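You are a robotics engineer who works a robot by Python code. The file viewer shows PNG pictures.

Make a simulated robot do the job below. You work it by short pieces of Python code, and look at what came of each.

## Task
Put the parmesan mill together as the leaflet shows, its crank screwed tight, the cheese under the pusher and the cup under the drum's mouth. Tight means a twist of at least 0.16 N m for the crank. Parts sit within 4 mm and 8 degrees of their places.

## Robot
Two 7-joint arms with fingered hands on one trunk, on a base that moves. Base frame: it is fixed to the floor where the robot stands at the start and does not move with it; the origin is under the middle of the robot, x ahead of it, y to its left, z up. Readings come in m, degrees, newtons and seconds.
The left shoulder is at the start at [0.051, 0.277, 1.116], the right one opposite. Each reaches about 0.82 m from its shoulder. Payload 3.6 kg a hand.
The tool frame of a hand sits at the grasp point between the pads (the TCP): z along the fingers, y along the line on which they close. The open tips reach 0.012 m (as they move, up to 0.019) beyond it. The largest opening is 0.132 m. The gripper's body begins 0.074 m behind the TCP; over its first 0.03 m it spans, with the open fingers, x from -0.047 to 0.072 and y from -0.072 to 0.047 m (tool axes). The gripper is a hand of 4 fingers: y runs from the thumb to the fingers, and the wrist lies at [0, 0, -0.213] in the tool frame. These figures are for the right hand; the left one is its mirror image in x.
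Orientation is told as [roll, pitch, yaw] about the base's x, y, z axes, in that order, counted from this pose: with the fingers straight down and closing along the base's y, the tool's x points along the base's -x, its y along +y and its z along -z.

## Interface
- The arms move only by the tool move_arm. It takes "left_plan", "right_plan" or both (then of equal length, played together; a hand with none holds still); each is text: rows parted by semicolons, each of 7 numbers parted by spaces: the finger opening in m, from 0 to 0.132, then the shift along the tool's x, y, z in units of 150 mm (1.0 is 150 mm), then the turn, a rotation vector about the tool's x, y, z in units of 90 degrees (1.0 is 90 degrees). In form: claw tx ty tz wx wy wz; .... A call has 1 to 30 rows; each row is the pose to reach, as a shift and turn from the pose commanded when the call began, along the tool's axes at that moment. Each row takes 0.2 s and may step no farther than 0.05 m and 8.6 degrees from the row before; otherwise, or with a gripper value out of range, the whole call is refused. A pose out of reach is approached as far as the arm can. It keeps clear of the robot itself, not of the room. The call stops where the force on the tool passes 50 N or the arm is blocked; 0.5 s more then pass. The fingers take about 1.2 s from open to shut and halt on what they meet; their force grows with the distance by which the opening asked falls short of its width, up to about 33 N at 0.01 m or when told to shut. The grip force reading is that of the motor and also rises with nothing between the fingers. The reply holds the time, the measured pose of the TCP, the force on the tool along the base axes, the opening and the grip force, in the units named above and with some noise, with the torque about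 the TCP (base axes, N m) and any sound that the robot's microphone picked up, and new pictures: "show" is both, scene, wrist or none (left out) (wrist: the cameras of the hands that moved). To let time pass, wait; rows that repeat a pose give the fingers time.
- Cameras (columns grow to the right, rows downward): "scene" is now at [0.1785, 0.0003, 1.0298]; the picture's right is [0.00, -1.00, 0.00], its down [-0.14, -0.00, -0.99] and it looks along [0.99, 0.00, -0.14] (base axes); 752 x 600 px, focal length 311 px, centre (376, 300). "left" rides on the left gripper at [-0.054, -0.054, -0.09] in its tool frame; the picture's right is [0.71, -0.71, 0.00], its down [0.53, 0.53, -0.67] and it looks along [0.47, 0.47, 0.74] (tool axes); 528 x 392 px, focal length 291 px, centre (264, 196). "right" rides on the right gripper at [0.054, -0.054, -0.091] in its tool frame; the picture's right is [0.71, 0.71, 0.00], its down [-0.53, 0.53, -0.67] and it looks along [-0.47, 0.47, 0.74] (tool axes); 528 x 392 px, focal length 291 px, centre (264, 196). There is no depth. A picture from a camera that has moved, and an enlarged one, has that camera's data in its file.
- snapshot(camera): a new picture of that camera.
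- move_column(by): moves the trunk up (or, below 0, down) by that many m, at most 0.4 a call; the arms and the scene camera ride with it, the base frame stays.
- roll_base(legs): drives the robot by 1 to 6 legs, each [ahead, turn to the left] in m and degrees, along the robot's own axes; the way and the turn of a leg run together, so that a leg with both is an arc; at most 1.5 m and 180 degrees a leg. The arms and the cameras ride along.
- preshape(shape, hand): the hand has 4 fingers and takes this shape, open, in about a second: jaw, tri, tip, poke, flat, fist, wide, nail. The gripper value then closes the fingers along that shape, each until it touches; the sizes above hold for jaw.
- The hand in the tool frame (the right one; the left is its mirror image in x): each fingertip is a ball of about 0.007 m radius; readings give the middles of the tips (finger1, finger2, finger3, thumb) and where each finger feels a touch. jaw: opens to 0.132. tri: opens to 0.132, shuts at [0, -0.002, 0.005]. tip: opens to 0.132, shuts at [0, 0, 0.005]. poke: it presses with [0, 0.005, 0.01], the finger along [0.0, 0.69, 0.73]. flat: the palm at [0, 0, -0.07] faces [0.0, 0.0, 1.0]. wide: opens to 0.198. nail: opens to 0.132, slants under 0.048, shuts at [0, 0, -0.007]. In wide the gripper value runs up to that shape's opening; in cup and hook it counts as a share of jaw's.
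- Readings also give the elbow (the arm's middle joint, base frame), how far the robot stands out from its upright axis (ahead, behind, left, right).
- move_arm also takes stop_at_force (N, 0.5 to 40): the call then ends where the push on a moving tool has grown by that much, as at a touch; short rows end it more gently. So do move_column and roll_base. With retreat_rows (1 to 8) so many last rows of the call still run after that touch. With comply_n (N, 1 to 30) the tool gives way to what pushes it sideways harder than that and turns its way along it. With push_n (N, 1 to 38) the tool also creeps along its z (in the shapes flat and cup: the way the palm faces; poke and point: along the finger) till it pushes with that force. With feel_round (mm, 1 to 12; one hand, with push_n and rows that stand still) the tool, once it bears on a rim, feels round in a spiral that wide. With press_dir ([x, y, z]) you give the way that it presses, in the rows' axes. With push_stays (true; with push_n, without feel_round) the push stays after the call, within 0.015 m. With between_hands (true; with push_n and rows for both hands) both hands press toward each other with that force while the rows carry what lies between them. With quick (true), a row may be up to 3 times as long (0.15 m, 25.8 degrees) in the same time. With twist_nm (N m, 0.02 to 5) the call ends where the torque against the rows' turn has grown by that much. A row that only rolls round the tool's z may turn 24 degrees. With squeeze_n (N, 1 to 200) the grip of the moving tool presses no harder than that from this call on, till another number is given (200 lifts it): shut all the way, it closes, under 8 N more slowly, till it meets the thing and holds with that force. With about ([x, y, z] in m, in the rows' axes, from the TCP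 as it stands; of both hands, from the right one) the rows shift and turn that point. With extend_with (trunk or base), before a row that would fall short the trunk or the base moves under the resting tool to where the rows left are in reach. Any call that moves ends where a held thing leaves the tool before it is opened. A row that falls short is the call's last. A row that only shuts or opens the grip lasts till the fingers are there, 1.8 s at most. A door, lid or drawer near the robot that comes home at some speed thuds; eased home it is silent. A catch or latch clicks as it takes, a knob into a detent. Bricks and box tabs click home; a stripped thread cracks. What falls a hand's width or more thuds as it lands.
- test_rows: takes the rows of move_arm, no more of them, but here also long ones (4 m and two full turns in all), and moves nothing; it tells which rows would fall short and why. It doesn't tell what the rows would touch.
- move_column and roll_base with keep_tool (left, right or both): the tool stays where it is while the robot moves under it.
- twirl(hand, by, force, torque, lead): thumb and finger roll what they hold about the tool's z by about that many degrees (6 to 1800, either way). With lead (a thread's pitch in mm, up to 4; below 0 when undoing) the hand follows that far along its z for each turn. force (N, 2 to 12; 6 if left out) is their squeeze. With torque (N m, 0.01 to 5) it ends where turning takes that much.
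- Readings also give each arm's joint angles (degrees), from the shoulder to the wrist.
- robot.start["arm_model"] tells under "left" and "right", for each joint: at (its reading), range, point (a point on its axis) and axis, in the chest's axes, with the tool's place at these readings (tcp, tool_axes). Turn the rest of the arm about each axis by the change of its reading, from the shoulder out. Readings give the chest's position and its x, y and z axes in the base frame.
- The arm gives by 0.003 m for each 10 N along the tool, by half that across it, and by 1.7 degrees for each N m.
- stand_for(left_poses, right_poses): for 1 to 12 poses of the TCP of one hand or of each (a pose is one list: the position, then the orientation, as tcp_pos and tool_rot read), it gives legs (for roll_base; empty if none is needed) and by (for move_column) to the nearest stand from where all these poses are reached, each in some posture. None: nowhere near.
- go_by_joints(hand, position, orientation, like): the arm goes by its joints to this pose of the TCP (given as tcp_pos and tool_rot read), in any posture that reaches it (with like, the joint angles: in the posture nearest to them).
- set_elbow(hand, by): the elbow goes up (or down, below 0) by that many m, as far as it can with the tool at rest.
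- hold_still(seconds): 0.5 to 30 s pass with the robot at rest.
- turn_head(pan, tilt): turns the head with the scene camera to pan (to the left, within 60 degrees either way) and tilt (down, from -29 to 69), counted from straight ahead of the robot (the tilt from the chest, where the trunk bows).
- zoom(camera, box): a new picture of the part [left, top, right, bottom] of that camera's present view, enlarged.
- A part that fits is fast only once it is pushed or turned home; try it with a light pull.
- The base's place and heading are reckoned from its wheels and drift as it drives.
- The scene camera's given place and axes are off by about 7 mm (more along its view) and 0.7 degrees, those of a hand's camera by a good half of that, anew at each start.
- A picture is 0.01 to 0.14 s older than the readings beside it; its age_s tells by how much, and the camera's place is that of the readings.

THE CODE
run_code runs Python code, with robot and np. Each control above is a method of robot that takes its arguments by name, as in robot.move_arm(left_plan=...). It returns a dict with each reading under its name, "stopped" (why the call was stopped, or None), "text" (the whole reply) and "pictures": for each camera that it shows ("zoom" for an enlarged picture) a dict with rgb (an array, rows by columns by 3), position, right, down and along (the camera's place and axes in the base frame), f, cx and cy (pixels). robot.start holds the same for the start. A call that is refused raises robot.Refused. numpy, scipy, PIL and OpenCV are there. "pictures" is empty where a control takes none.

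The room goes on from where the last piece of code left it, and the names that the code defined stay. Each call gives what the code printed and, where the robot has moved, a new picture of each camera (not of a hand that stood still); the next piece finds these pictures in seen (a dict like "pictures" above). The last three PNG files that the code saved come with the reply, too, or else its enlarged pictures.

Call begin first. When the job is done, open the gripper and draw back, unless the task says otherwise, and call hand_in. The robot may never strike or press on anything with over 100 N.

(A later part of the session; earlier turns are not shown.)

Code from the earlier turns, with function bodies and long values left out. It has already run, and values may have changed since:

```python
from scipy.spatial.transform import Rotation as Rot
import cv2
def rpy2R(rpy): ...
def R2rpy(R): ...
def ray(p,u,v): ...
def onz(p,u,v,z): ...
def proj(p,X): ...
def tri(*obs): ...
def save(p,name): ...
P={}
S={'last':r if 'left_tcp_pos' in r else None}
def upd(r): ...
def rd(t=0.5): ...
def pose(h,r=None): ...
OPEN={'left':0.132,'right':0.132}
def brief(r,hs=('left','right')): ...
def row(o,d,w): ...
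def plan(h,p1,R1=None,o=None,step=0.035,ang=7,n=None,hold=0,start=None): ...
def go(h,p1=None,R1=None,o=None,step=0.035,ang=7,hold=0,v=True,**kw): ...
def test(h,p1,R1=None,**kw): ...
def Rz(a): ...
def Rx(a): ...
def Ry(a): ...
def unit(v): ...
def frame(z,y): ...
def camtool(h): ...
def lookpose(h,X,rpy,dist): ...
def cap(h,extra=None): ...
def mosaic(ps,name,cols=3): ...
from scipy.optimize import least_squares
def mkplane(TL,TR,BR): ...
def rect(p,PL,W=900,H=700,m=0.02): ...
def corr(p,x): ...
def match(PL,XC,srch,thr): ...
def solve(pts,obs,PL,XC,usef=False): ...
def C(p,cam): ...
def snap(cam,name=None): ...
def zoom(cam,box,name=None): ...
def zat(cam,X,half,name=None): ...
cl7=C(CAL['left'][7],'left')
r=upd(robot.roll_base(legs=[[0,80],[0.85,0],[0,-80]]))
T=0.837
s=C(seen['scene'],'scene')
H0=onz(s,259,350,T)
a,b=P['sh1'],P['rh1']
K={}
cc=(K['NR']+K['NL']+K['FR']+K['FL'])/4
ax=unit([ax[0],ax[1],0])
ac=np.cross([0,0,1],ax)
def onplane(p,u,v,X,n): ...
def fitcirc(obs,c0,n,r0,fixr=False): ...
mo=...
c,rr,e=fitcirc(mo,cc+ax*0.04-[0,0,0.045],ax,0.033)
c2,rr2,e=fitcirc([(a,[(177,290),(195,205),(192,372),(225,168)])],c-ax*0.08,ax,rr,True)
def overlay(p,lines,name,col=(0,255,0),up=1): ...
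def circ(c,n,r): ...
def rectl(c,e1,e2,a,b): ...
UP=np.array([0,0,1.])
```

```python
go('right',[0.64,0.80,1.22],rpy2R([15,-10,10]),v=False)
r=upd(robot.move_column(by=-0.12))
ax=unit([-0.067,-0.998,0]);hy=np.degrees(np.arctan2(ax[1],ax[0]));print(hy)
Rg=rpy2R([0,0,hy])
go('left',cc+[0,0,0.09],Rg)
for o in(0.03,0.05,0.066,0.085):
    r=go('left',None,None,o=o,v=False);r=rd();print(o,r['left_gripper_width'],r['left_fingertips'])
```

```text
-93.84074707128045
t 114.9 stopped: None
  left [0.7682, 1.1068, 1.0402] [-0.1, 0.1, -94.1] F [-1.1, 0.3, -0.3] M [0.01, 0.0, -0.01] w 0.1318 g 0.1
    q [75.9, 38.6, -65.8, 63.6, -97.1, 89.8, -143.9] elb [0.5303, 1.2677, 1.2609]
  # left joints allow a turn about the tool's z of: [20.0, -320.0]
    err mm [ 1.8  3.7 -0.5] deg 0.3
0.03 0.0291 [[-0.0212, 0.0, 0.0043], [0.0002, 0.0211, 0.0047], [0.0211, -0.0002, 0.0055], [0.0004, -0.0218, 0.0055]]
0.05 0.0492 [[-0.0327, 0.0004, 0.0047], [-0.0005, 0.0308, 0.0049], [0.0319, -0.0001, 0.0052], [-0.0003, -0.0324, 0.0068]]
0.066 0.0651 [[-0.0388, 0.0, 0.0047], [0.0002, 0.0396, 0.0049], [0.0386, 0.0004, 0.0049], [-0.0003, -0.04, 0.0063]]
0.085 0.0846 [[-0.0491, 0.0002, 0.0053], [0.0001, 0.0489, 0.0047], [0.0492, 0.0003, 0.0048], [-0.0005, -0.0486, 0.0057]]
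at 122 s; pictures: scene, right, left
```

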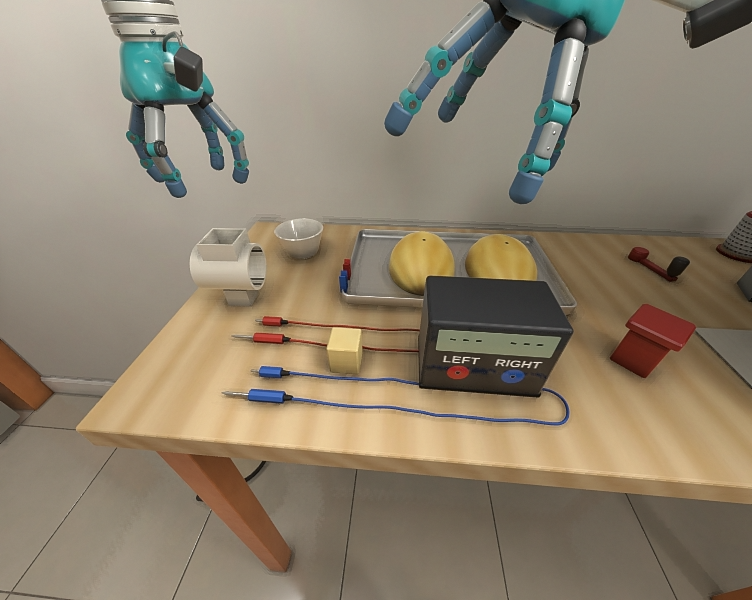

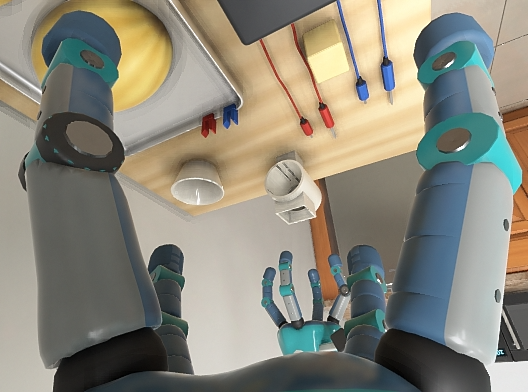

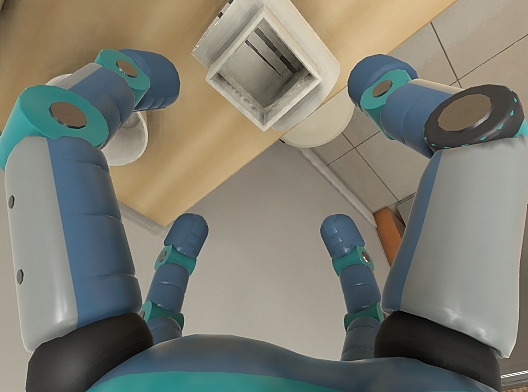

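```python
def avg(n=3):
    rs=[rd() for _ in range(n)];r=dict(rs[-1])
    for h in('left','right'):
        r[h+'_tcp_pos']=np.mean([x[h+'_tcp_pos'] for x in rs],0).round(4).tolist()
        Rm=Rot.from_matrix([rpy2R(x[h+'_tool_rot']) for x in rs]).mean().as_matrix();r[h+'_tool_rot']=R2rpy(Rm).round(2).tolist()
        r[h+'_wrist_torque']=np.mean([x[h+'_wrist_torque'] for x in rs],0).round(3).tolist()
        r[h+'_contact_force']=np.mean([x[h+'_mean force'] for x in rs],0).round(2).tolist()
        r[h+'_fingertips']=np.mean([x[h+'_fingertips'] for x in rs],0).round(4).tolist()
    S['last']=r;S['rs']=rs;return r
def fine(h,p,R=None,it=2,tol=0.0007,step=0.02,**kw):
    if R is None: R=pose(h)[1]
    for i in range(it):
        r=go(h,p,R,v=False,step=step,**kw)
        if r['stopped']: brief(r,(h,));return r
        r=avg(3);pp,RR=pose(h)
        if np.linalg.norm(pp-p)<tol: break
    print(h,'at',pp,'err',np.round((pp-p)*1000,1),'deg',round(np.degrees(Rot.from_matrix(RR.T@R).magnitude()),2),'F',r[h+'_contact_force'],'M',r[h+'_wrist_torque'],'w',r[h+'_gripper_width'])
    return r
avg(6);print(np.array([x['left_tcp_pos'] for x in S['rs']]))
fine('left',cc+[0,0,0.035],Rg,o=0.07)
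ac=np.cross(UP,ax)
p=snap('left','lh');overlay(p,[rectl(cc,ax,ac,.05,.05)],'a',up=2)
p=zat('scene',cc,0.1);overlay(p,[rectl(cc,ax,ac,.05,.05)]+[[pose('left')[0]+pose('left')[1]@np.array(t)] for t in S['last']['left_fingertips']],'b')
```

```text
[[0.7681 1.1063 1.0398]
 [0.7681 1.1063 1.0398]
 [0.7681 1.1063 1.0398]
 [0.7681 1.1063 1.0398]
 [0.7681 1.1063 1.0398]
 [0.7681 1.1063 1.0398]]
left at [0.7658 1.1031 0.9867] err [-0.6 -0.   1. ] deg 0.06 F [-0.11, -0.2, -0.14] M [0.0, -0.003, 0.033] w 0.0701
at 129 s; pictures: scene, left, a.png, b.png
```

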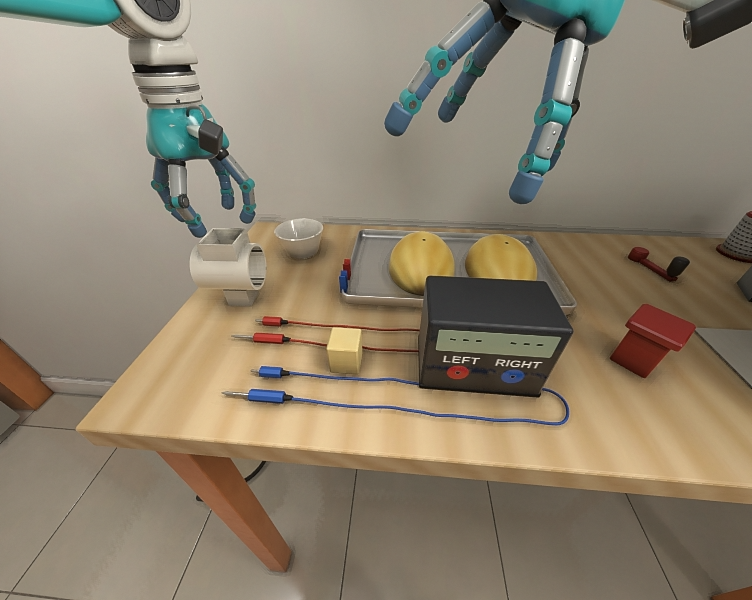

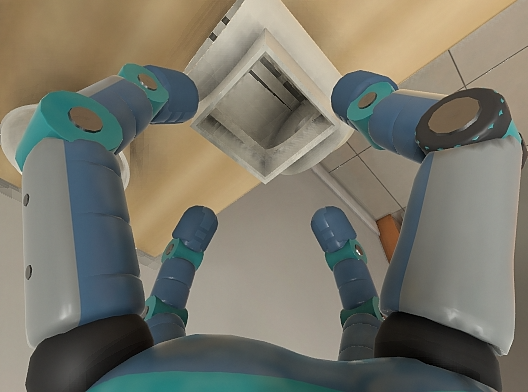

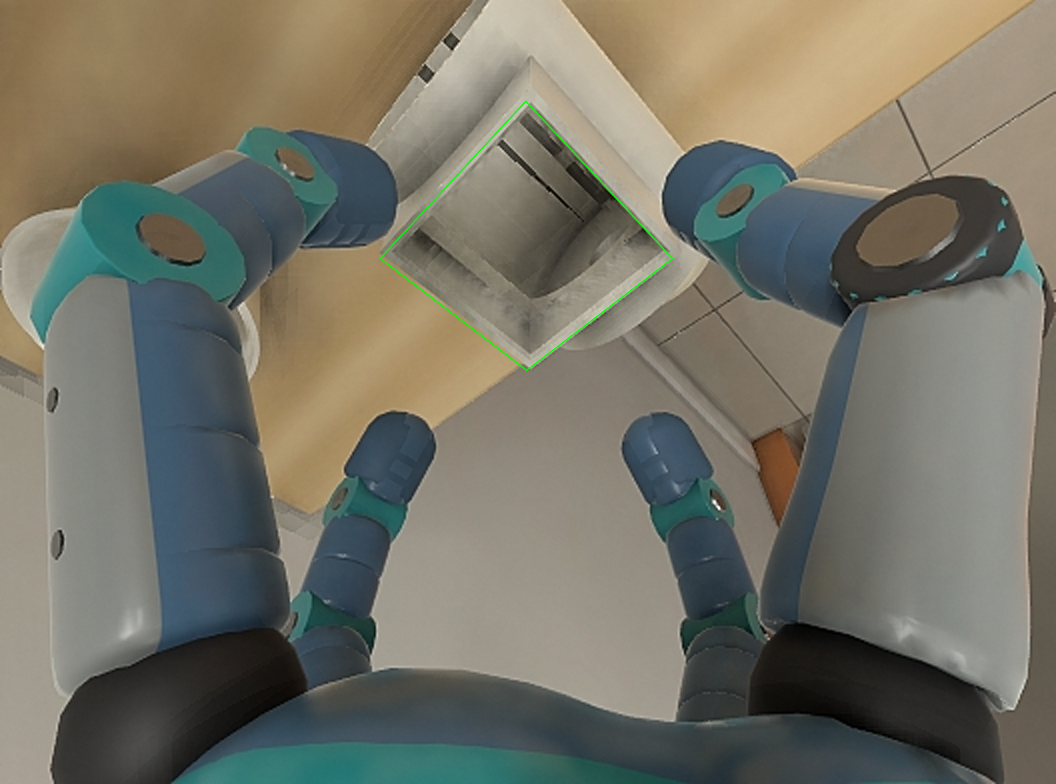

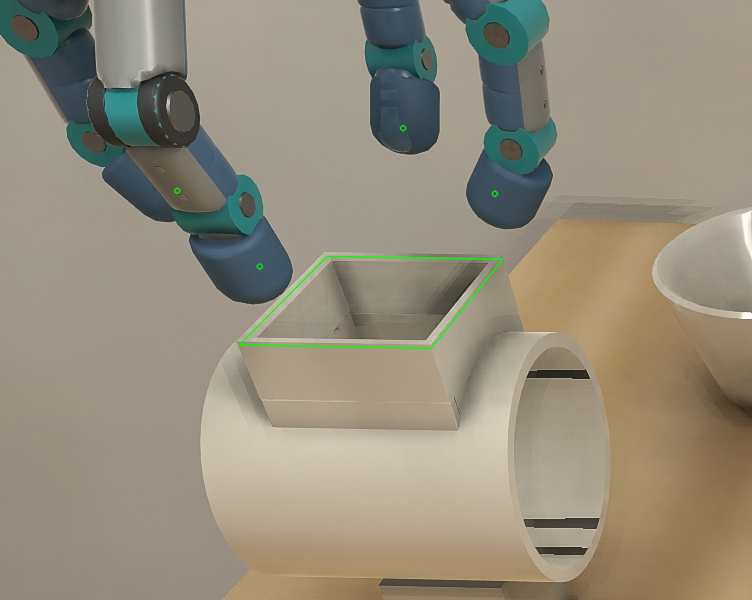

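```python
def rel(h,d=(0,0,0),w=(0,0,0),o=None,n=None,hold=0,step=0.02,v=True,**kw):
    "base-frame shift d (m) and base-frame rotvec w (deg), relative to the commanded pose"
    if o is not None: OPEN[h]=o
    p0,Rc=pose(h);R1=Rot.from_rotvec(np.radians(w)).as_matrix()@Rc
    rows=plan(h,p0+np.array(d),R1,step=step,n=n,hold=hold)
    r=upd(robot.move_arm(**{h+'_plan':';'.join(rows)},**kw))
    if v: brief(r,(h,))
    return r
r=rel('left',[0.0003,0,-0.0365],step=0.006,stop_at_force=3)
r=rel('left',o=0.0,hold=2,squeeze_n=18);print(r['left_fingertips'])
p=zat('scene',cc,0.1)
```

```text
t 131.4 stopped: None
  left [0.7661, 1.1038, 0.95] [0.1, -0.1, -93.9] F [1.0, -0.3, 2.2] M [-0.03, -0.01, 0.01] w 0.07 g 0.1
    q [69.5, 33.7, -69.1, 57.7, -100.8, 80.8, -146.1] elb [0.5235, 1.2514, 1.2141]
  # left_touch: [[-0.0409, -0.0014, 0.0109], -, -, -]
  # left joints allow a turn about the tool's z of: [20.0, -340.0]
t 133.1 stopped: None
  left [0.766, 1.1042, 0.9501] [0.0, -0.1, -93.9] F [1.4, 0.0, 2.8] M [-0.09, 0.0, -0.01] w 0.0557 g 18.0
    q [69.5, 33.8, -69.1, 57.7, -100.7, 80.9, -146.1] elb [0.5211, 1.2542, 1.2163]
  # left_touch: [[-0.0408, 0.0011, 0.0127], [-0.0001, 0.0214, 0.0043], [0.041, -0.0025, 0.0112], [-0.0002, -0.0279, 0.005]]
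  # left joints allow a turn about the tool's z of: [20.0, -340.0]
[[-0.0408, 0.0001, 0.0049], [-0.0001, 0.0256, 0.0037], [0.0408, -0.0005, 0.0046], [0.0007, -0.0312, 0.0049]]
at 133 s; pictures: scene, left, 183_zoom.png
```

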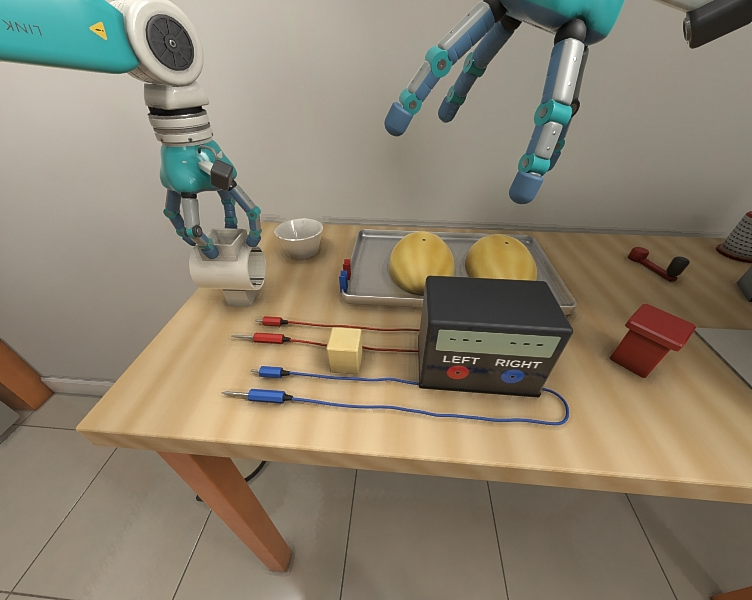

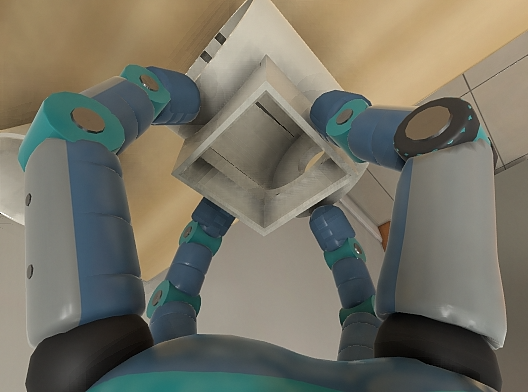

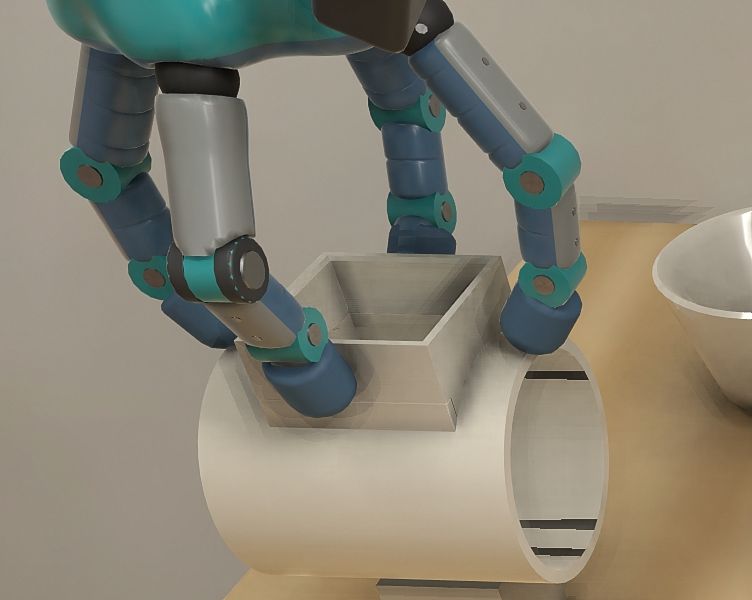

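```python
r=rel('left',o=0.066,hold=1,v=False)
r=rel('left',[0,0,0.0022],v=False)
r=rel('left',o=0.0,hold=2,squeeze_n=18);print(r['left_fingertips'])
p=zat('scene',cc,0.1)
```

```text
t 136.2 stopped: None
  left [0.7669, 1.1036, 0.9511] [0.0, -0.1, -93.9] F [0.7, -0.2, -0.1] M [0.0, 0.01, 0.05] w 0.0525 g 18.5
    q [69.7, 33.7, -69.1, 57.6, -100.7, 81.0, -146.2] elb [0.5221, 1.2533, 1.2144]
  # left_touch: [[-0.0413, -0.0023, 0.0136], [-0.0003, 0.0217, 0.0044], [0.0228, 0.0001, 0.0027], [0.0, -0.029, 0.0057]]
  # left joints allow a turn about the tool's z of: [20.0, -340.0]
[[-0.0395, -0.0002, 0.0056], [0.0004, 0.0253, 0.0032], [0.0271, -0.0003, 0.0016], [-0.0002, -0.0327, 0.0051]]
at 136 s; pictures: scene, left, 189_zoom.png
```

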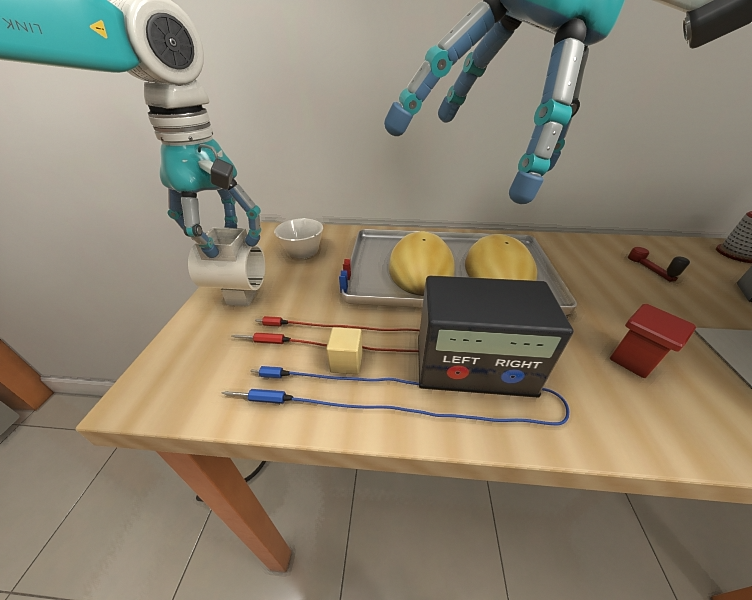

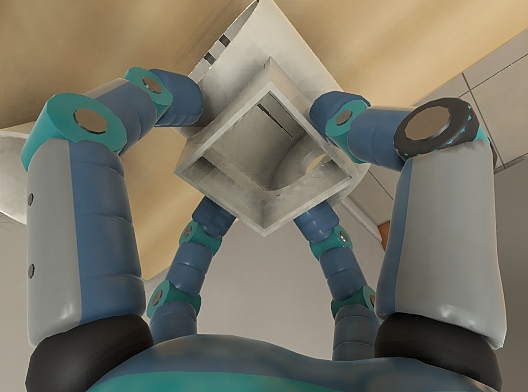

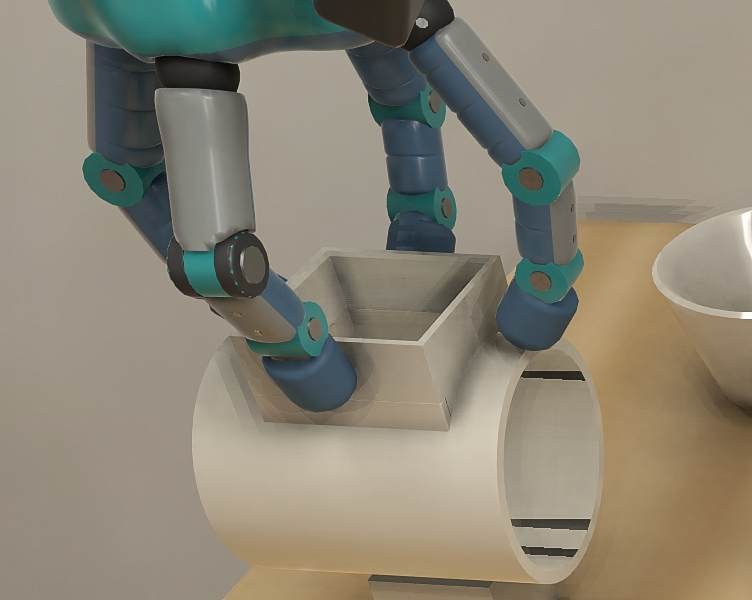

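```python
r=rel('left',o=0.066,hold=1,v=False)
r=rel('left',[-0.001,0.001,0.0018],v=False)
r=rel('left',o=0.0,hold=2,squeeze_n=18);print(r['left_fingertips'])
p=zat('scene',cc,0.1)
```

```text
t 139.9 stopped: None
  left [0.7656, 1.1047, 0.9521] [0.0, 0.0, -93.9] F [-0.5, 0.4, 0.2] M [-0.01, 0.0, -0.02] w 0.0456 g 18.0
    q [69.6, 34.1, -69.1, 58.3, -100.7, 81.1, -145.8] elb [0.5233, 1.2566, 1.2174]
  # left_touch: [[-0.0256, -0.0003, 0.0053], [0.0005, 0.0247, 0.0055], [0.0245, -0.0002, 0.0046], [-0.0006, -0.0269, 0.0053]]
  # left joints allow a turn about the tool's z of: [20.0, -340.0]
[[-0.0292, 0.0002, 0.0059], [0.0002, 0.0276, 0.0049], [0.0268, -0.0001, 0.0043], [0.0002, -0.0299, 0.0044]]
at 140 s; pictures: scene, left, 195_zoom.png
```

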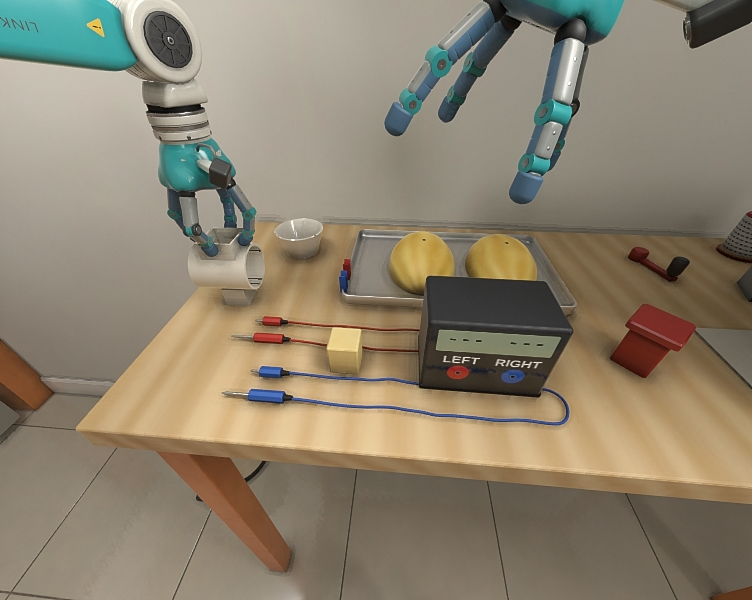

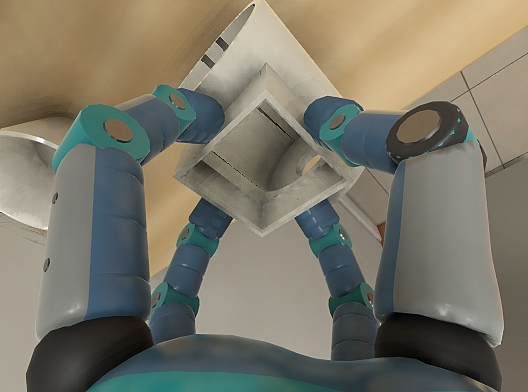

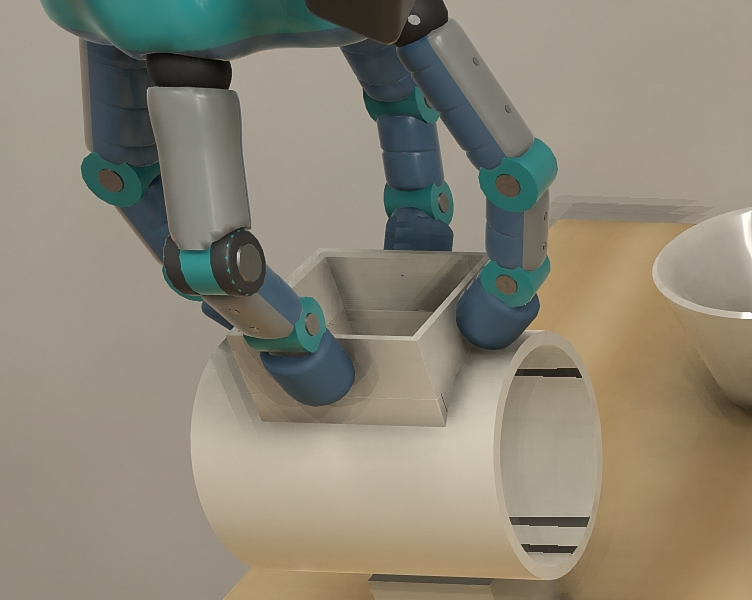

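```python
r=rel('left',[0,0,0.03],step=0.008,squeeze_n=22)
r=rel('left',[-0.04,0,0.12],step=0.025)
r=rd(1.0);print(r['left_mean force'],r['left_fingertips'])
Xh=pose('left')[0]-[0,0,0.055]
zat('scene',Xh,0.1,'sh2');zat('right',Xh,0.1,'rh2');snap('left','lh2');HP=pose('left')
```

```text
t 141.1 stopped: None
  left [0.7642, 1.1039, 0.9833] [0.0, 0.0, -93.9] F [0.7, 0.4, -2.3] M [-0.03, 0.0, 0.03] w 0.0453 g 21.8
    q [71.7, 36.3, -68.3, 61.5, -99.3, 84.0, -144.3] elb [0.523, 1.2629, 1.2321]
  # left_touch: [[-0.0257, -0.0001, 0.0057], [0.0009, 0.0236, 0.0054], [0.0246, 0.0001, 0.0046], [-0.0007, -0.0258, 0.0049]]
  # left joints allow a turn about the tool's z of: [20.0, -320.0]
t 142.7 stopped: None
  left [0.7262, 1.1058, 1.1034] [0.0, 0.1, -93.8] F [0.0, -0.2, -1.4] M [-0.02, 0.01, 0.01] w 0.0453 g 22.3
    q [78.9, 46.8, -63.7, 79.4, -92.2, 95.5, -134.5] elb [0.5173, 1.3039, 1.292]
  # left_touch: [[-0.0261, 0.0001, 0.0054], [0.0004, 0.0246, 0.0051], [0.0243, -0.0005, 0.0048], [0.0004, -0.0255, 0.0052]]
  # left joints allow a turn about the tool's z of: [30.0, -310.0]
[-0.11, -0.01, -1.05] [[-0.0292, 0.0002, 0.0059], [0.0002, 0.0276, 0.0049], [0.0268, -0.0001, 0.0043], [0.0002, -0.0299, 0.0044]]
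at 144 s; pictures: scene, left, 201_zoom.png, 203_zoom.png
```

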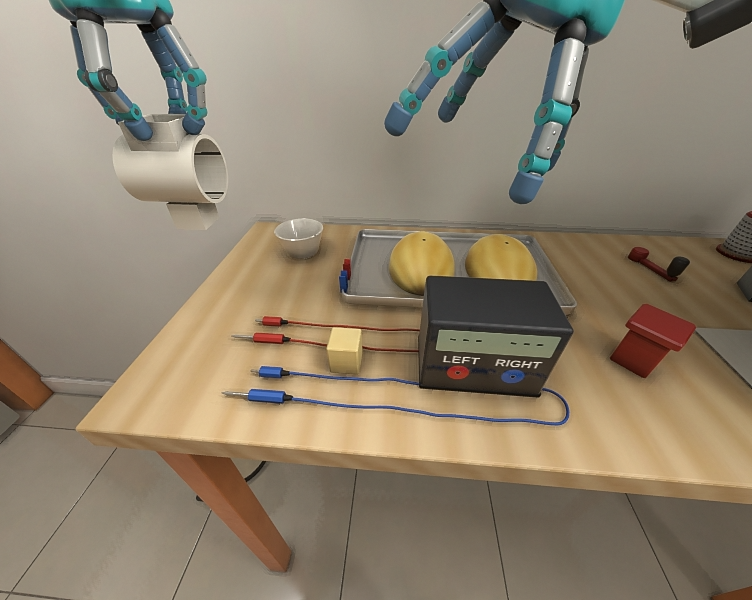

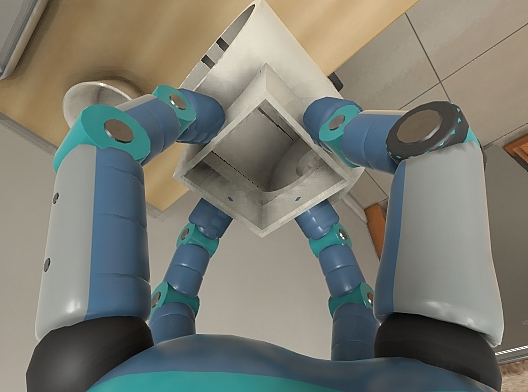

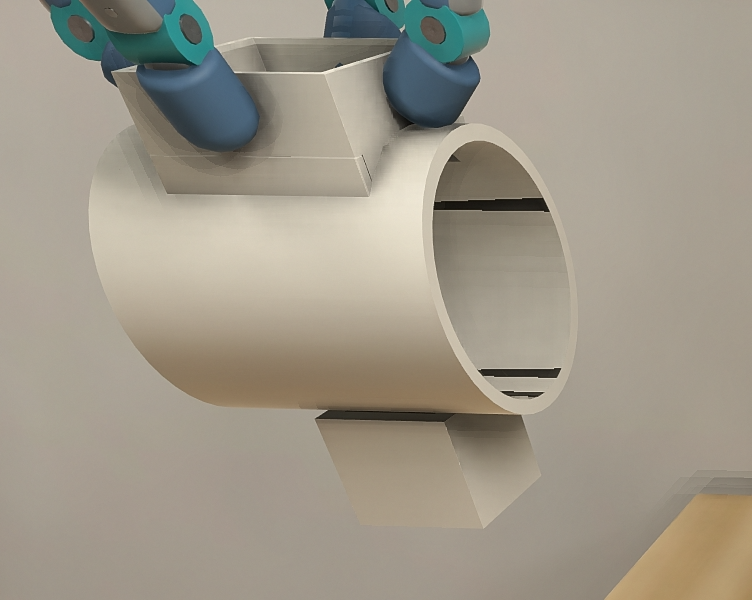

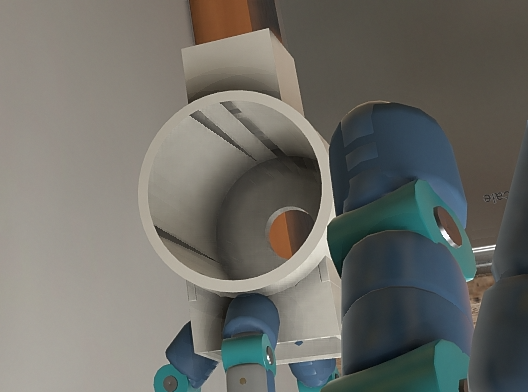

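```python
def fitpose(obs,p0,R0_,vert=False):
    def un(x): return np.array(p0)+x[:3],Rot.from_rotvec(x[3:6]*([0,0,1] if vert else 1)).as_matrix()@R0_
    def f(x):
        p_,R_=un(x);rs=[]
        for pic,m,uv in obs:
            X=p_+R_@np.array(m);o,d=ray(pic,*uv);e=(X-o)-d*((X-o)@d);rs+=list(e)
        return np.array(rs+list(x[3:5]*1e-6))
    s=least_squares(f,np.zeros(6),x_scale=0.001);print('fit res mm',np.round(np.linalg.norm(s.fun[:-2].reshape(-1,3),axis=1)*1000,1))
    return un(s.x)
def ch(i,j): return (0.025*i,0.025*j,0)
def so(i,j): return (0.018*i,0.018*j,-0.1137)
a,b,c=P['sh2'],P['rh2'],P['lh2']
obs=[(a,ch(-1,-1),(112,70)),(a,ch(1,-1),(326,72)),(a,ch(-1,1),(250,38)),(a,so(-1,-1),(362,525)),(a,so(1,-1),(484,528)),(a,so(1,1),(542,475)),(b,so(1,1),(181,49)),(b,so(1,-1),(268,28)),(b,so(-1,-1),(292,58)),(b,ch(1,1),(192,352)),(c,ch(1,-1),(267,92)),(c,ch(1,1),(175,178)),(c,ch(-1,1),(262,236)),(c,ch(-1,-1),(349,178))]
hp,hR=fitpose(obs,HP[0],Rz(hy))
print(hp,Rot.from_matrix(hR).as_euler('xyz',degrees=True))
GH=(HP[1].T@(hp-HP[0]),HP[1].T@hR);print(GH)
r=upd(robot.move_column(by=0.11))
go('left',[0.62,1.12,1.30],rpy2R([0,0,-20]),step=0.025,ang=5)
go('right',[0.58,0.64,1.28],rpy2R([0,0,0]),v=False)
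r=upd(robot.roll_base(legs=[[-0.08,0],[0,85],[-0.6,0]]));brief(r);print(r['robot x, y, heading'],r['stands out'])
```

```text
fit res mm [1.9 1.8 0.9 0.6 0.8 0.3 1.  0.7 1.4 2.1 1.8 1.6 1.2 1.3]
[0.7269 1.1051 1.104 ] [  0.0341   0.1115 -94.5644]
(array([-0.0004,  0.0007, -0.0009]), array([[-0.9999, -0.0116, -0.0002],
       [-0.0116,  0.9999,  0.0011],
       [ 0.0002,  0.0011, -1.    ]]))
t 149.1 stopped: None
  left [0.619, 1.1194, 1.3002] [0.0, 0.0, -20.0] F [0.4, -0.4, -2.2] M [-0.03, -0.02, 0.01] w 0.0454 g 21.8
    q [83.2, 62.2, -59.1, 106.6, -78.8, 101.0, -44.6] elb [0.4734, 1.3607, 1.4567]
  # left_touch: [[-0.0259, 0.0004, 0.0053], [0.0008, 0.0244, 0.0053], [0.0238, -0.0002, 0.0042], [-0.0008, -0.0261, 0.0047]]
  # left joints allow a turn about the tool's z of: [120.0, -220.0]
    err mm [-1.  -0.6  0.2] deg 0.0
t 159.4 stopped: None
  left [-0.114, 0.7322, 1.3019] [-0.2, 0.0, 65.7] F [-0.8, -0.3, -1.2] M [0.0, -0.02, -0.05] w 0.0462 g 21.9
    q [84.9, 62.8, -60.0, 106.1, -77.4, 101.0, -45.3] elb [-0.364, 0.6041, 1.4542]
  right [0.3649, 0.6575, 1.283] [0.1, 0.3, 85.8] F [0.8, -0.2, -0.3] M [0.03, -0.02, 0.03] w 0.1316 g 0.2
    q [77.6, 64.8, -53.8, 113.5, 100.8, -102.3, -24.9] elb [0.5926, 0.4984, 1.432]
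  # left_touch: [[-0.0269, 0.0, 0.0046], [0.0002, 0.0244, 0.0046], [0.0238, -0.0002, 0.0036], [-0.0003, -0.0267, 0.0051]]
[0.0789, 0.2802, 84.2] [0.491, 0.261, 0.542, 0.558]
at 159 s; pictures: scene, right, left
```

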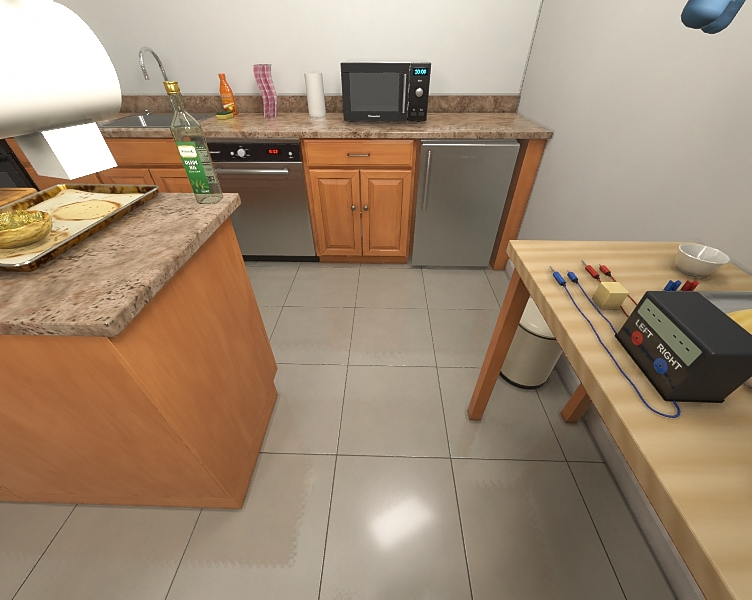

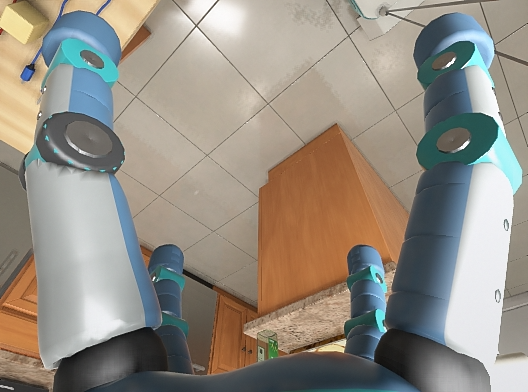

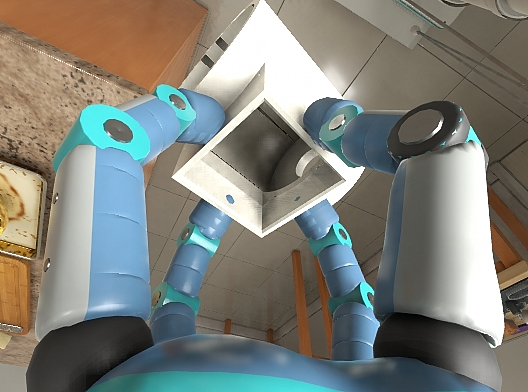

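```python
def rb(): 
    x,y,h=S['last']['robot x, y, heading'];return np.array([x,y,0]),h
def rf(p): 
    o,h=rb();return o+Rz(h)@np.array(p)
def rfR(rpy): return Rz(rb()[1])@rpy2R(rpy)
for n,(u,v) in dict(corner=(371,379),door1=(446,428),door2=(553,498),wall=(200,532)).items(): print(n,onz(P['s3'],u,v,0))
print('leg',onz(P['s5'],381,352,0),onz(P['s5'],393,352,0),'corner',onz(P['s5'],604,263,0),onz(P['s5'],440,250,0),onz(P['s5'],624,372,0),onz(P['s5'],670,560,0))
print('base',onz(P['s5'],313,408,0.1),onz(P['s5'],443,408,0.1),onz(P['s5'],455,557,0.1))
go('right',rf([0.46,-0.08,1.24]),rfR([0,0,0]))
print(S['last']['stands out'])
r=upd(robot.roll_base(legs=[[-0.55,0],[0,-60]]));print(r['stopped'],r['robot x, y, heading'],r['stands out'])
```

```text
corner [ 0.8197 -0.9985  0.    ]
door1 [ 0.3691 -0.96    0.    ]
door2 [-0.0858 -0.9208  0.    ]
wall [ 0.9013 -0.0927  0.    ]
leg [ 0.4213 -0.0128  0.    ] [ 0.4212 -0.0606  0.    ] corner [ 0.8204 -1.0096  0.    ] [ 0.8901 -0.2847  0.    ] [ 0.341  -0.9538  0.    ] [-0.2457 -0.9219  0.    ]
base [0.2052 0.2227 0.1   ] [ 0.2046 -0.2223  0.1   ] [-0.2071 -0.2234  0.1   ]
t 161.2 stopped: None
  right [0.2072, 0.7303, 1.2388] [0.0, 0.0, 84.5] F [0.6, -0.2, -0.3] M [-0.02, 0.01, 0.03] w 0.1316 g 0.0
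    q [84.9, 34.0, -62.7, 90.3, 90.1, -99.5, -17.5] elb [0.4546, 0.5908, 1.4054]
  # left_touch: [[-0.0275, 0.0008, 0.0052], [-0.0006, 0.0247, 0.005], [0.024, 0.0004, 0.0032], [-0.0001, -0.0258, 0.0049]]
  # right joints allow a turn about the tool's z of: [190.0, -150.0]
    err mm [ 2.2  0.5 -1.2] deg 0.3
[0.541, 0.259, 0.54, 0.409]
None [0.001, -0.2242, 23.4] [0.541, 0.259, 0.54, 0.409]
at 168 s; pictures: scene, right, left
```

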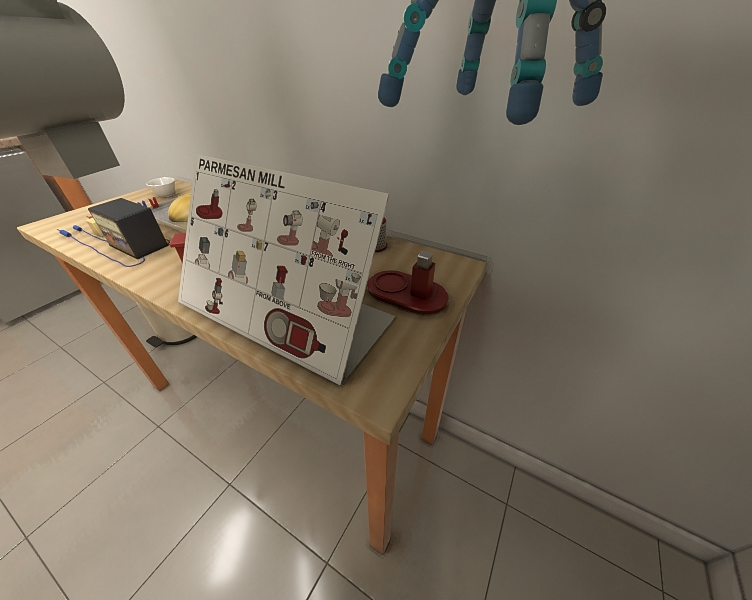

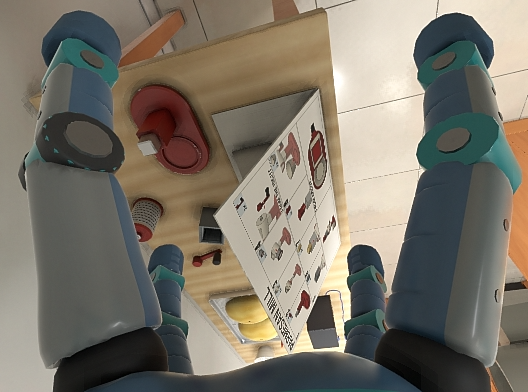

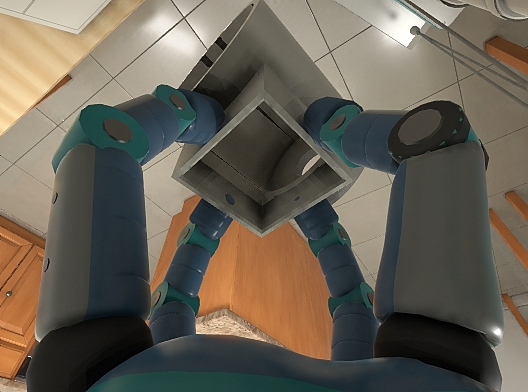

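```python
WP=dict(LTL=tri((P['s0'],70,203),(P['s1'],221,212))[0],LTR=tri((P['s0'],374,202),(P['s1'],470,247))[0],LBR=tri((P['s0'],356,487),(P['s1'],428,458))[0],PEG=np.array([0.6975,-0.0231,0.949]),STUD=np.array([0.8644,0.161,0.940]))
print(WP)
W={'t':np.zeros(3),'a':0.}
def w2o(X): return Rz(W['a'])@np.array(X,float)+W['t']
def o2w(X): return Rz(-W['a'])@(np.array(X,float)-W['t'])
def localize(obs):
    def f(x):
        return np.concatenate([proj(p,Rz(x[2])@(WP[k] if isinstance(k,str) else np.array(k))+[x[0],x[1],0])-np.array(uv) for p,k,uv in obs])
    s=least_squares(f,[*W['t'][:2],W['a']],x_scale=[.01,.01,1]);W['t']=np.array([*s.x[:2],0]);W['a']=s.x[2]
    o,h=rb();print('drift',s.x,'res',s.fun.round(1),'robot in world',o2w(o),h-W['a'])
s=C(seen['scene'],'scene');rr_=C(seen['right'],'right')
localize([(s,'LTL',(197,155)),(s,'LTR',(389,193)),(s,'LBR',(340,383)),(s,'PEG',(426,255)),(rr_,'LTR',(215,213)),(rr_,'PEG',(147,148))])
def legs_to(xw,yw,hw,back=False):
    o,h=rb();t=w2o([xw,yw,0]);d=t-o;a=np.degrees(np.arctan2(d[1],d[0]));L=np.linalg.norm(d[:2])
    if back: a+=180;L=-L
    wr=lambda x:(x+180)%360-180
    return [[0,float(wr(a-h))],[float(L),0],[0,float(wr(hw+W['a']-a))]]
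print(legs_to(0.1,-0.35,-3))
```

```text
{'LTL': array([0.6049, 0.4112, 1.1113]), 'LTR': array([0.5764, 0.0079, 1.1061]), 'LBR': array([0.4276, 0.0216, 0.8444]), 'PEG': array([ 0.6975, -0.0231,  0.949 ]), 'STUD': array([0.8644, 0.161 , 0.94  ])}
drift [-0.011   0.0081 -1.6033] res [ 0.3 -2.3  0.9 -0.1  1.7  2.   0.9 -0.2  0.7  3.1  0.9 -0.2] robot in world [ 0.0185 -0.2319  0.    ] 25.003276900067604
[[0, -80.38335397286649], [0.14350244329190537, 0], [0, 52.38007707279888]]
at 168 s; pictures: none, as the robot has not moved
```

```python
go('right',rf([0.37,-0.12,1.2]),rfR([0,0,0]),v=False);print(S['last']['stands out'])
L=legs_to(0.28,-0.35,0);print(L)
r=upd(robot.roll_base(legs=L));brief(r);print(r['robot x, y, heading'],r['stands out'])
r=upd(robot.turn_head(pan=35,tilt=40))
```

```text
[0.493, 0.261, 0.539, 0.465]
[[0, -49.358826968730796], [0.28708596639191797, 0], [0, 24.355550068663177]]
t 175.1 stopped: None
  left [0.6953, -0.1225, 1.3011] [-0.2, 0.1, -20.6] F [-0.2, 0.2, -1.5] M [0.04, 0.02, 0.02] w 0.0463 g 22.1
    q [84.9, 62.5, -60.0, 106.1, -77.4, 101.0, -45.0] elb [0.551, 0.1231, 1.4543]
  right [0.623, -0.4721, 1.1986] [0.1, 0.2, -1.8] F [0.8, -0.1, 0.1] M [-0.02, 0.06, -0.01] w 0.1316 g 0.1
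    q [76.4, 43.0, -62.4, 116.3, 88.9, -97.4, -3.0] elb [0.5695, -0.754, 1.3776]
  # left_touch: [[-0.027, -0.0003, 0.0052], [-0.0004, 0.0238, 0.0051], [0.023, -0.0005, 0.0036], [-0.0008, -0.0267, 0.0038]]
[0.2601, -0.3408, -2.2] [0.492, 0.259, 0.541, 0.464]
at 176 s; pictures: scene, right, left
```

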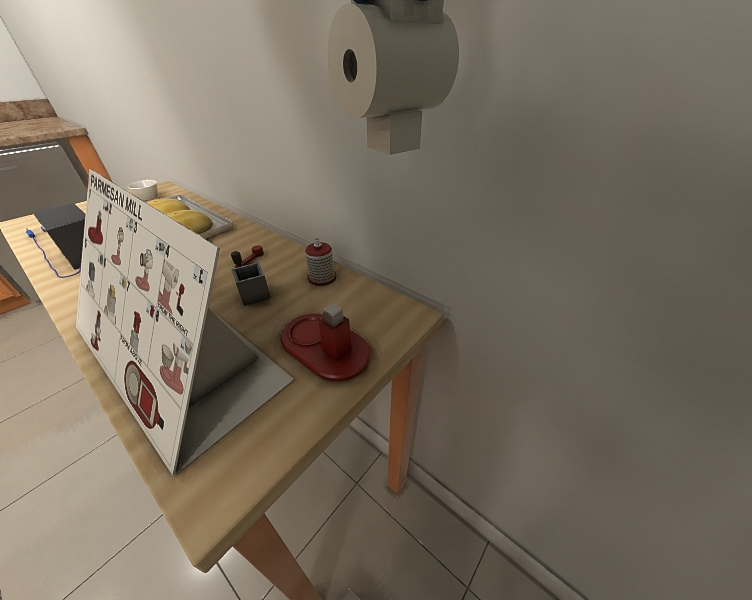

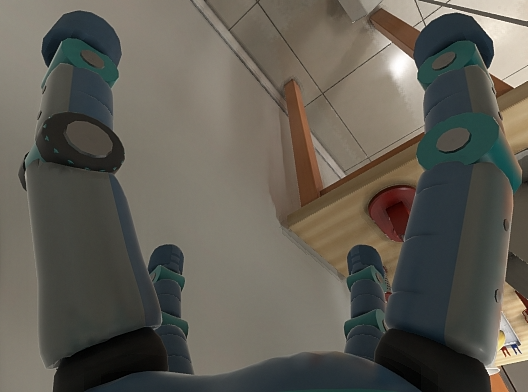

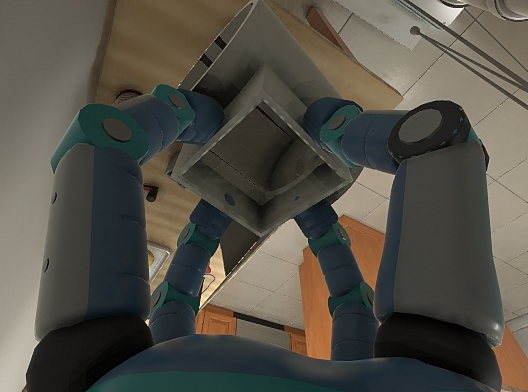

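```python
s=C(seen['scene'],'scene')
localize([(s,'LTL',(89,169)),(s,'LTR',(218,248)),(s,'LBR',(174,473)),(s,'PEG',(333,310)),(s,'STUD',(317,239))])
pg=w2o(WP['PEG']);my=84.3+W['a'];print(pg,my)
go('left',[pg[0],pg[1]-0.03,1.22],rpy2R([0,0,my]),step=0.025,ang=6)
go('left',[pg[0],pg[1],1.12],None,step=0.02,v=False)
Rv=Rx(25)@rpy2R([0,0,45])
go('right',[0.71,-0.24,1.03],Rv)
zat('scene',pg+[0,0,0.01],0.12,'a1');zat('right',pg+[0,0,0.01],0.11,'b1');HP=pose('left')
```

```text
drift [-0.0134  0.0125 -1.7396] res [-1.7 -1.6 -0.1 -1.9 -0.4  0.5  0.1 -0.3  2.9  0.7] robot in world [ 0.2841 -0.345   0.    ] -0.36041112155852084
[ 0.6831 -0.0317  0.949 ] 82.56041112155852
t 180.7 stopped: None
  left [0.6837, -0.0604, 1.2196] [0.2, 0.1, 82.5] F [-0.4, 0.6, -1.1] M [0.01, 0.0, 0.0] w 0.0465 g 21.7
    q [76.0, 73.0, -67.1, 113.6, -83.1, 89.1, 51.5] elb [0.5085, 0.171, 1.4378]
  # left_touch: [[-0.0262, -0.0004, 0.0047], [-0.0004, 0.0237, 0.0041], [0.0233, -0.0004, 0.0043], [0.0003, -0.0261, 0.0044]]
  # left joints allow a turn about the tool's z of: [220.0, -120.0]
    err mm [ 0.6  1.3 -0.4] deg 0.2
t 184.9 stopped: None
  right [0.7094, -0.2364, 1.0331] [18.2, -17.7, 42.3] F [0.2, 0.2, 0.2] M [0.0, 0.0, -0.01] w 0.1316 g 0.1
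    q [67.3, 5.4, -69.8, 62.9, 76.0, -61.6, -72.4] elb [0.566, -0.5766, 1.2672]
  # left_touch: [[-0.0273, -0.0005, 0.005], [-0.0003, 0.024, 0.0051], [0.0223, -0.0007, 0.0036], [0.0006, -0.0263, 0.0041]]
  # right joints allow a turn about the tool's z of: [250.0, -100.0]
    err mm [-0.6  3.6  3.1] deg 0.3
at 185 s; pictures: scene, right, left, 222_zoom.png, 224_zoom.png
```

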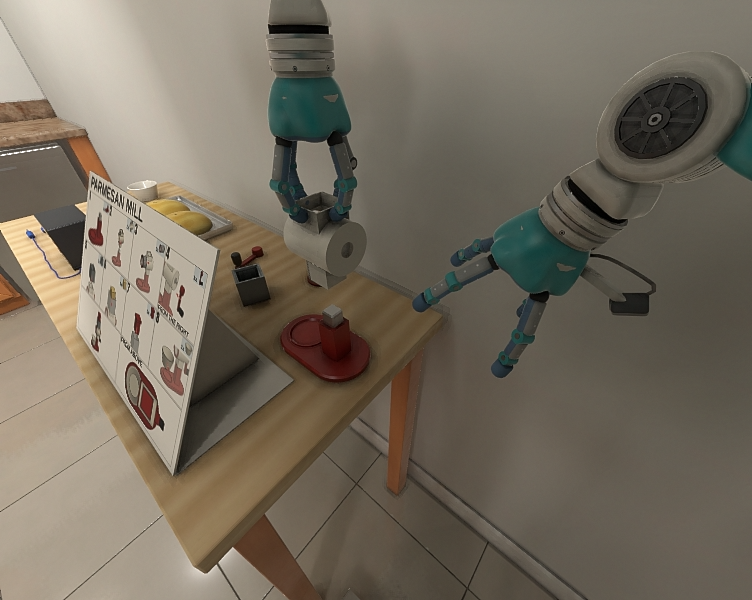

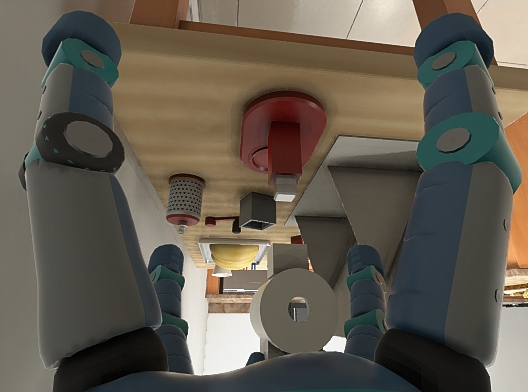

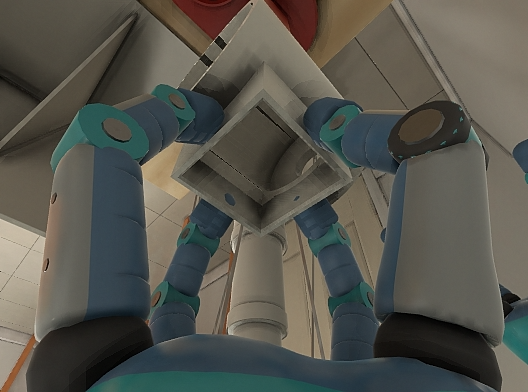

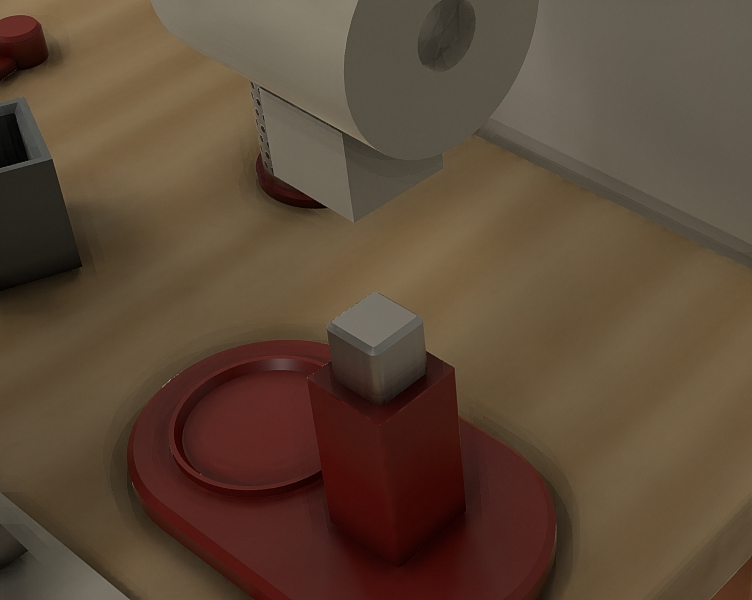

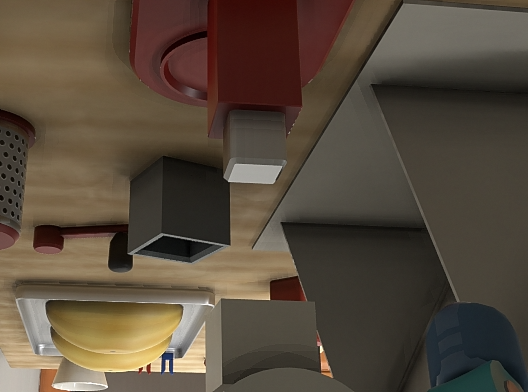

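```python
a,b=P['a1'],P['b1']
def po(i,j,z=0): return (0.018*i,0.018*j,z)
bp,bR=fitpose([(a,po(-1,1),(381,424)),(a,po(1,1),(307,378)),(a,po(-1,-1),(455,367)),(b,po(-1,1),(302,107)),(b,po(-1,-1),(212,104)),(b,po(1,-1),(209,136)),(b,po(1,1),(289,138))],pg-[0,0,0.024],Rz(my),vert=True)
print('post',bp,Rot.from_matrix(bR).as_euler('xyz',degrees=True))
c=snap('left','lh3')
obs=[(a,so(-1,1),(355,222)),(a,so(1,1),(273,176)),(a,so(-1,-1),(443,166)),(b,so(-1,1),(315,302)),(b,so(-1,-1),(220,299)),(b,so(1,-1),(205,323)),(c,ch(1,-1),(265,94)),(c,ch(1,1),(172,177)),(c,ch(-1,1),(260,236)),(c,ch(-1,-1),(352,180))]
hp,hR=fitpose(obs,HP[0],Rz(my));print('housing',hp,Rot.from_matrix(hR).as_euler('xyz',degrees=True),'socket',hp+hR@[0,0,-0.1137])
GH=(HP[1].T@(hp-HP[0]),HP[1].T@hR)
def tcp_for(G,p,R):
    Rt=R@G[1].T;return np.array(p)-Rt@G[0],Rt
pt,Rt=tcp_for(GH,bp+[0,0,0.1137+0.030],bR)
fine('left',pt,Rt,it=1)
a=zat('scene',bp+[0,0,0.02],0.06,'a2');b=zat('right',bp+[0,0,0.02],0.06,'b2')
L=[rectl(bp,bR[:,0],bR[:,1],.036,.036),rectl(bp+[0,0,.030],bR[:,0],bR[:,1],.036,.036)]
overlay(a,L,'a');overlay(b,L,'b')
```

```text
fit res mm [0.9 1.1 0.9 1.2 1.9 1.  1.7]
post [ 0.6863 -0.0271  0.9225] [ 0.     0.    86.592]
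fit res mm [0.3 1.1 0.  0.6 0.4 0.6 0.7 0.4 0.5 0.5]
housing [ 0.6834 -0.0303  1.1205] [-1.437  -1.129  81.4832] socket [ 0.6865 -0.0285  1.0069]
left at [ 0.6854 -0.0279  1.0666] err [-0.9  1.2  0.8] deg 0.34 F [-0.02, -0.13, -1.01] M [0.013, -0.007, 0.003] w 0.0465
at 188 s; pictures: scene, left, a.png, b.png
```

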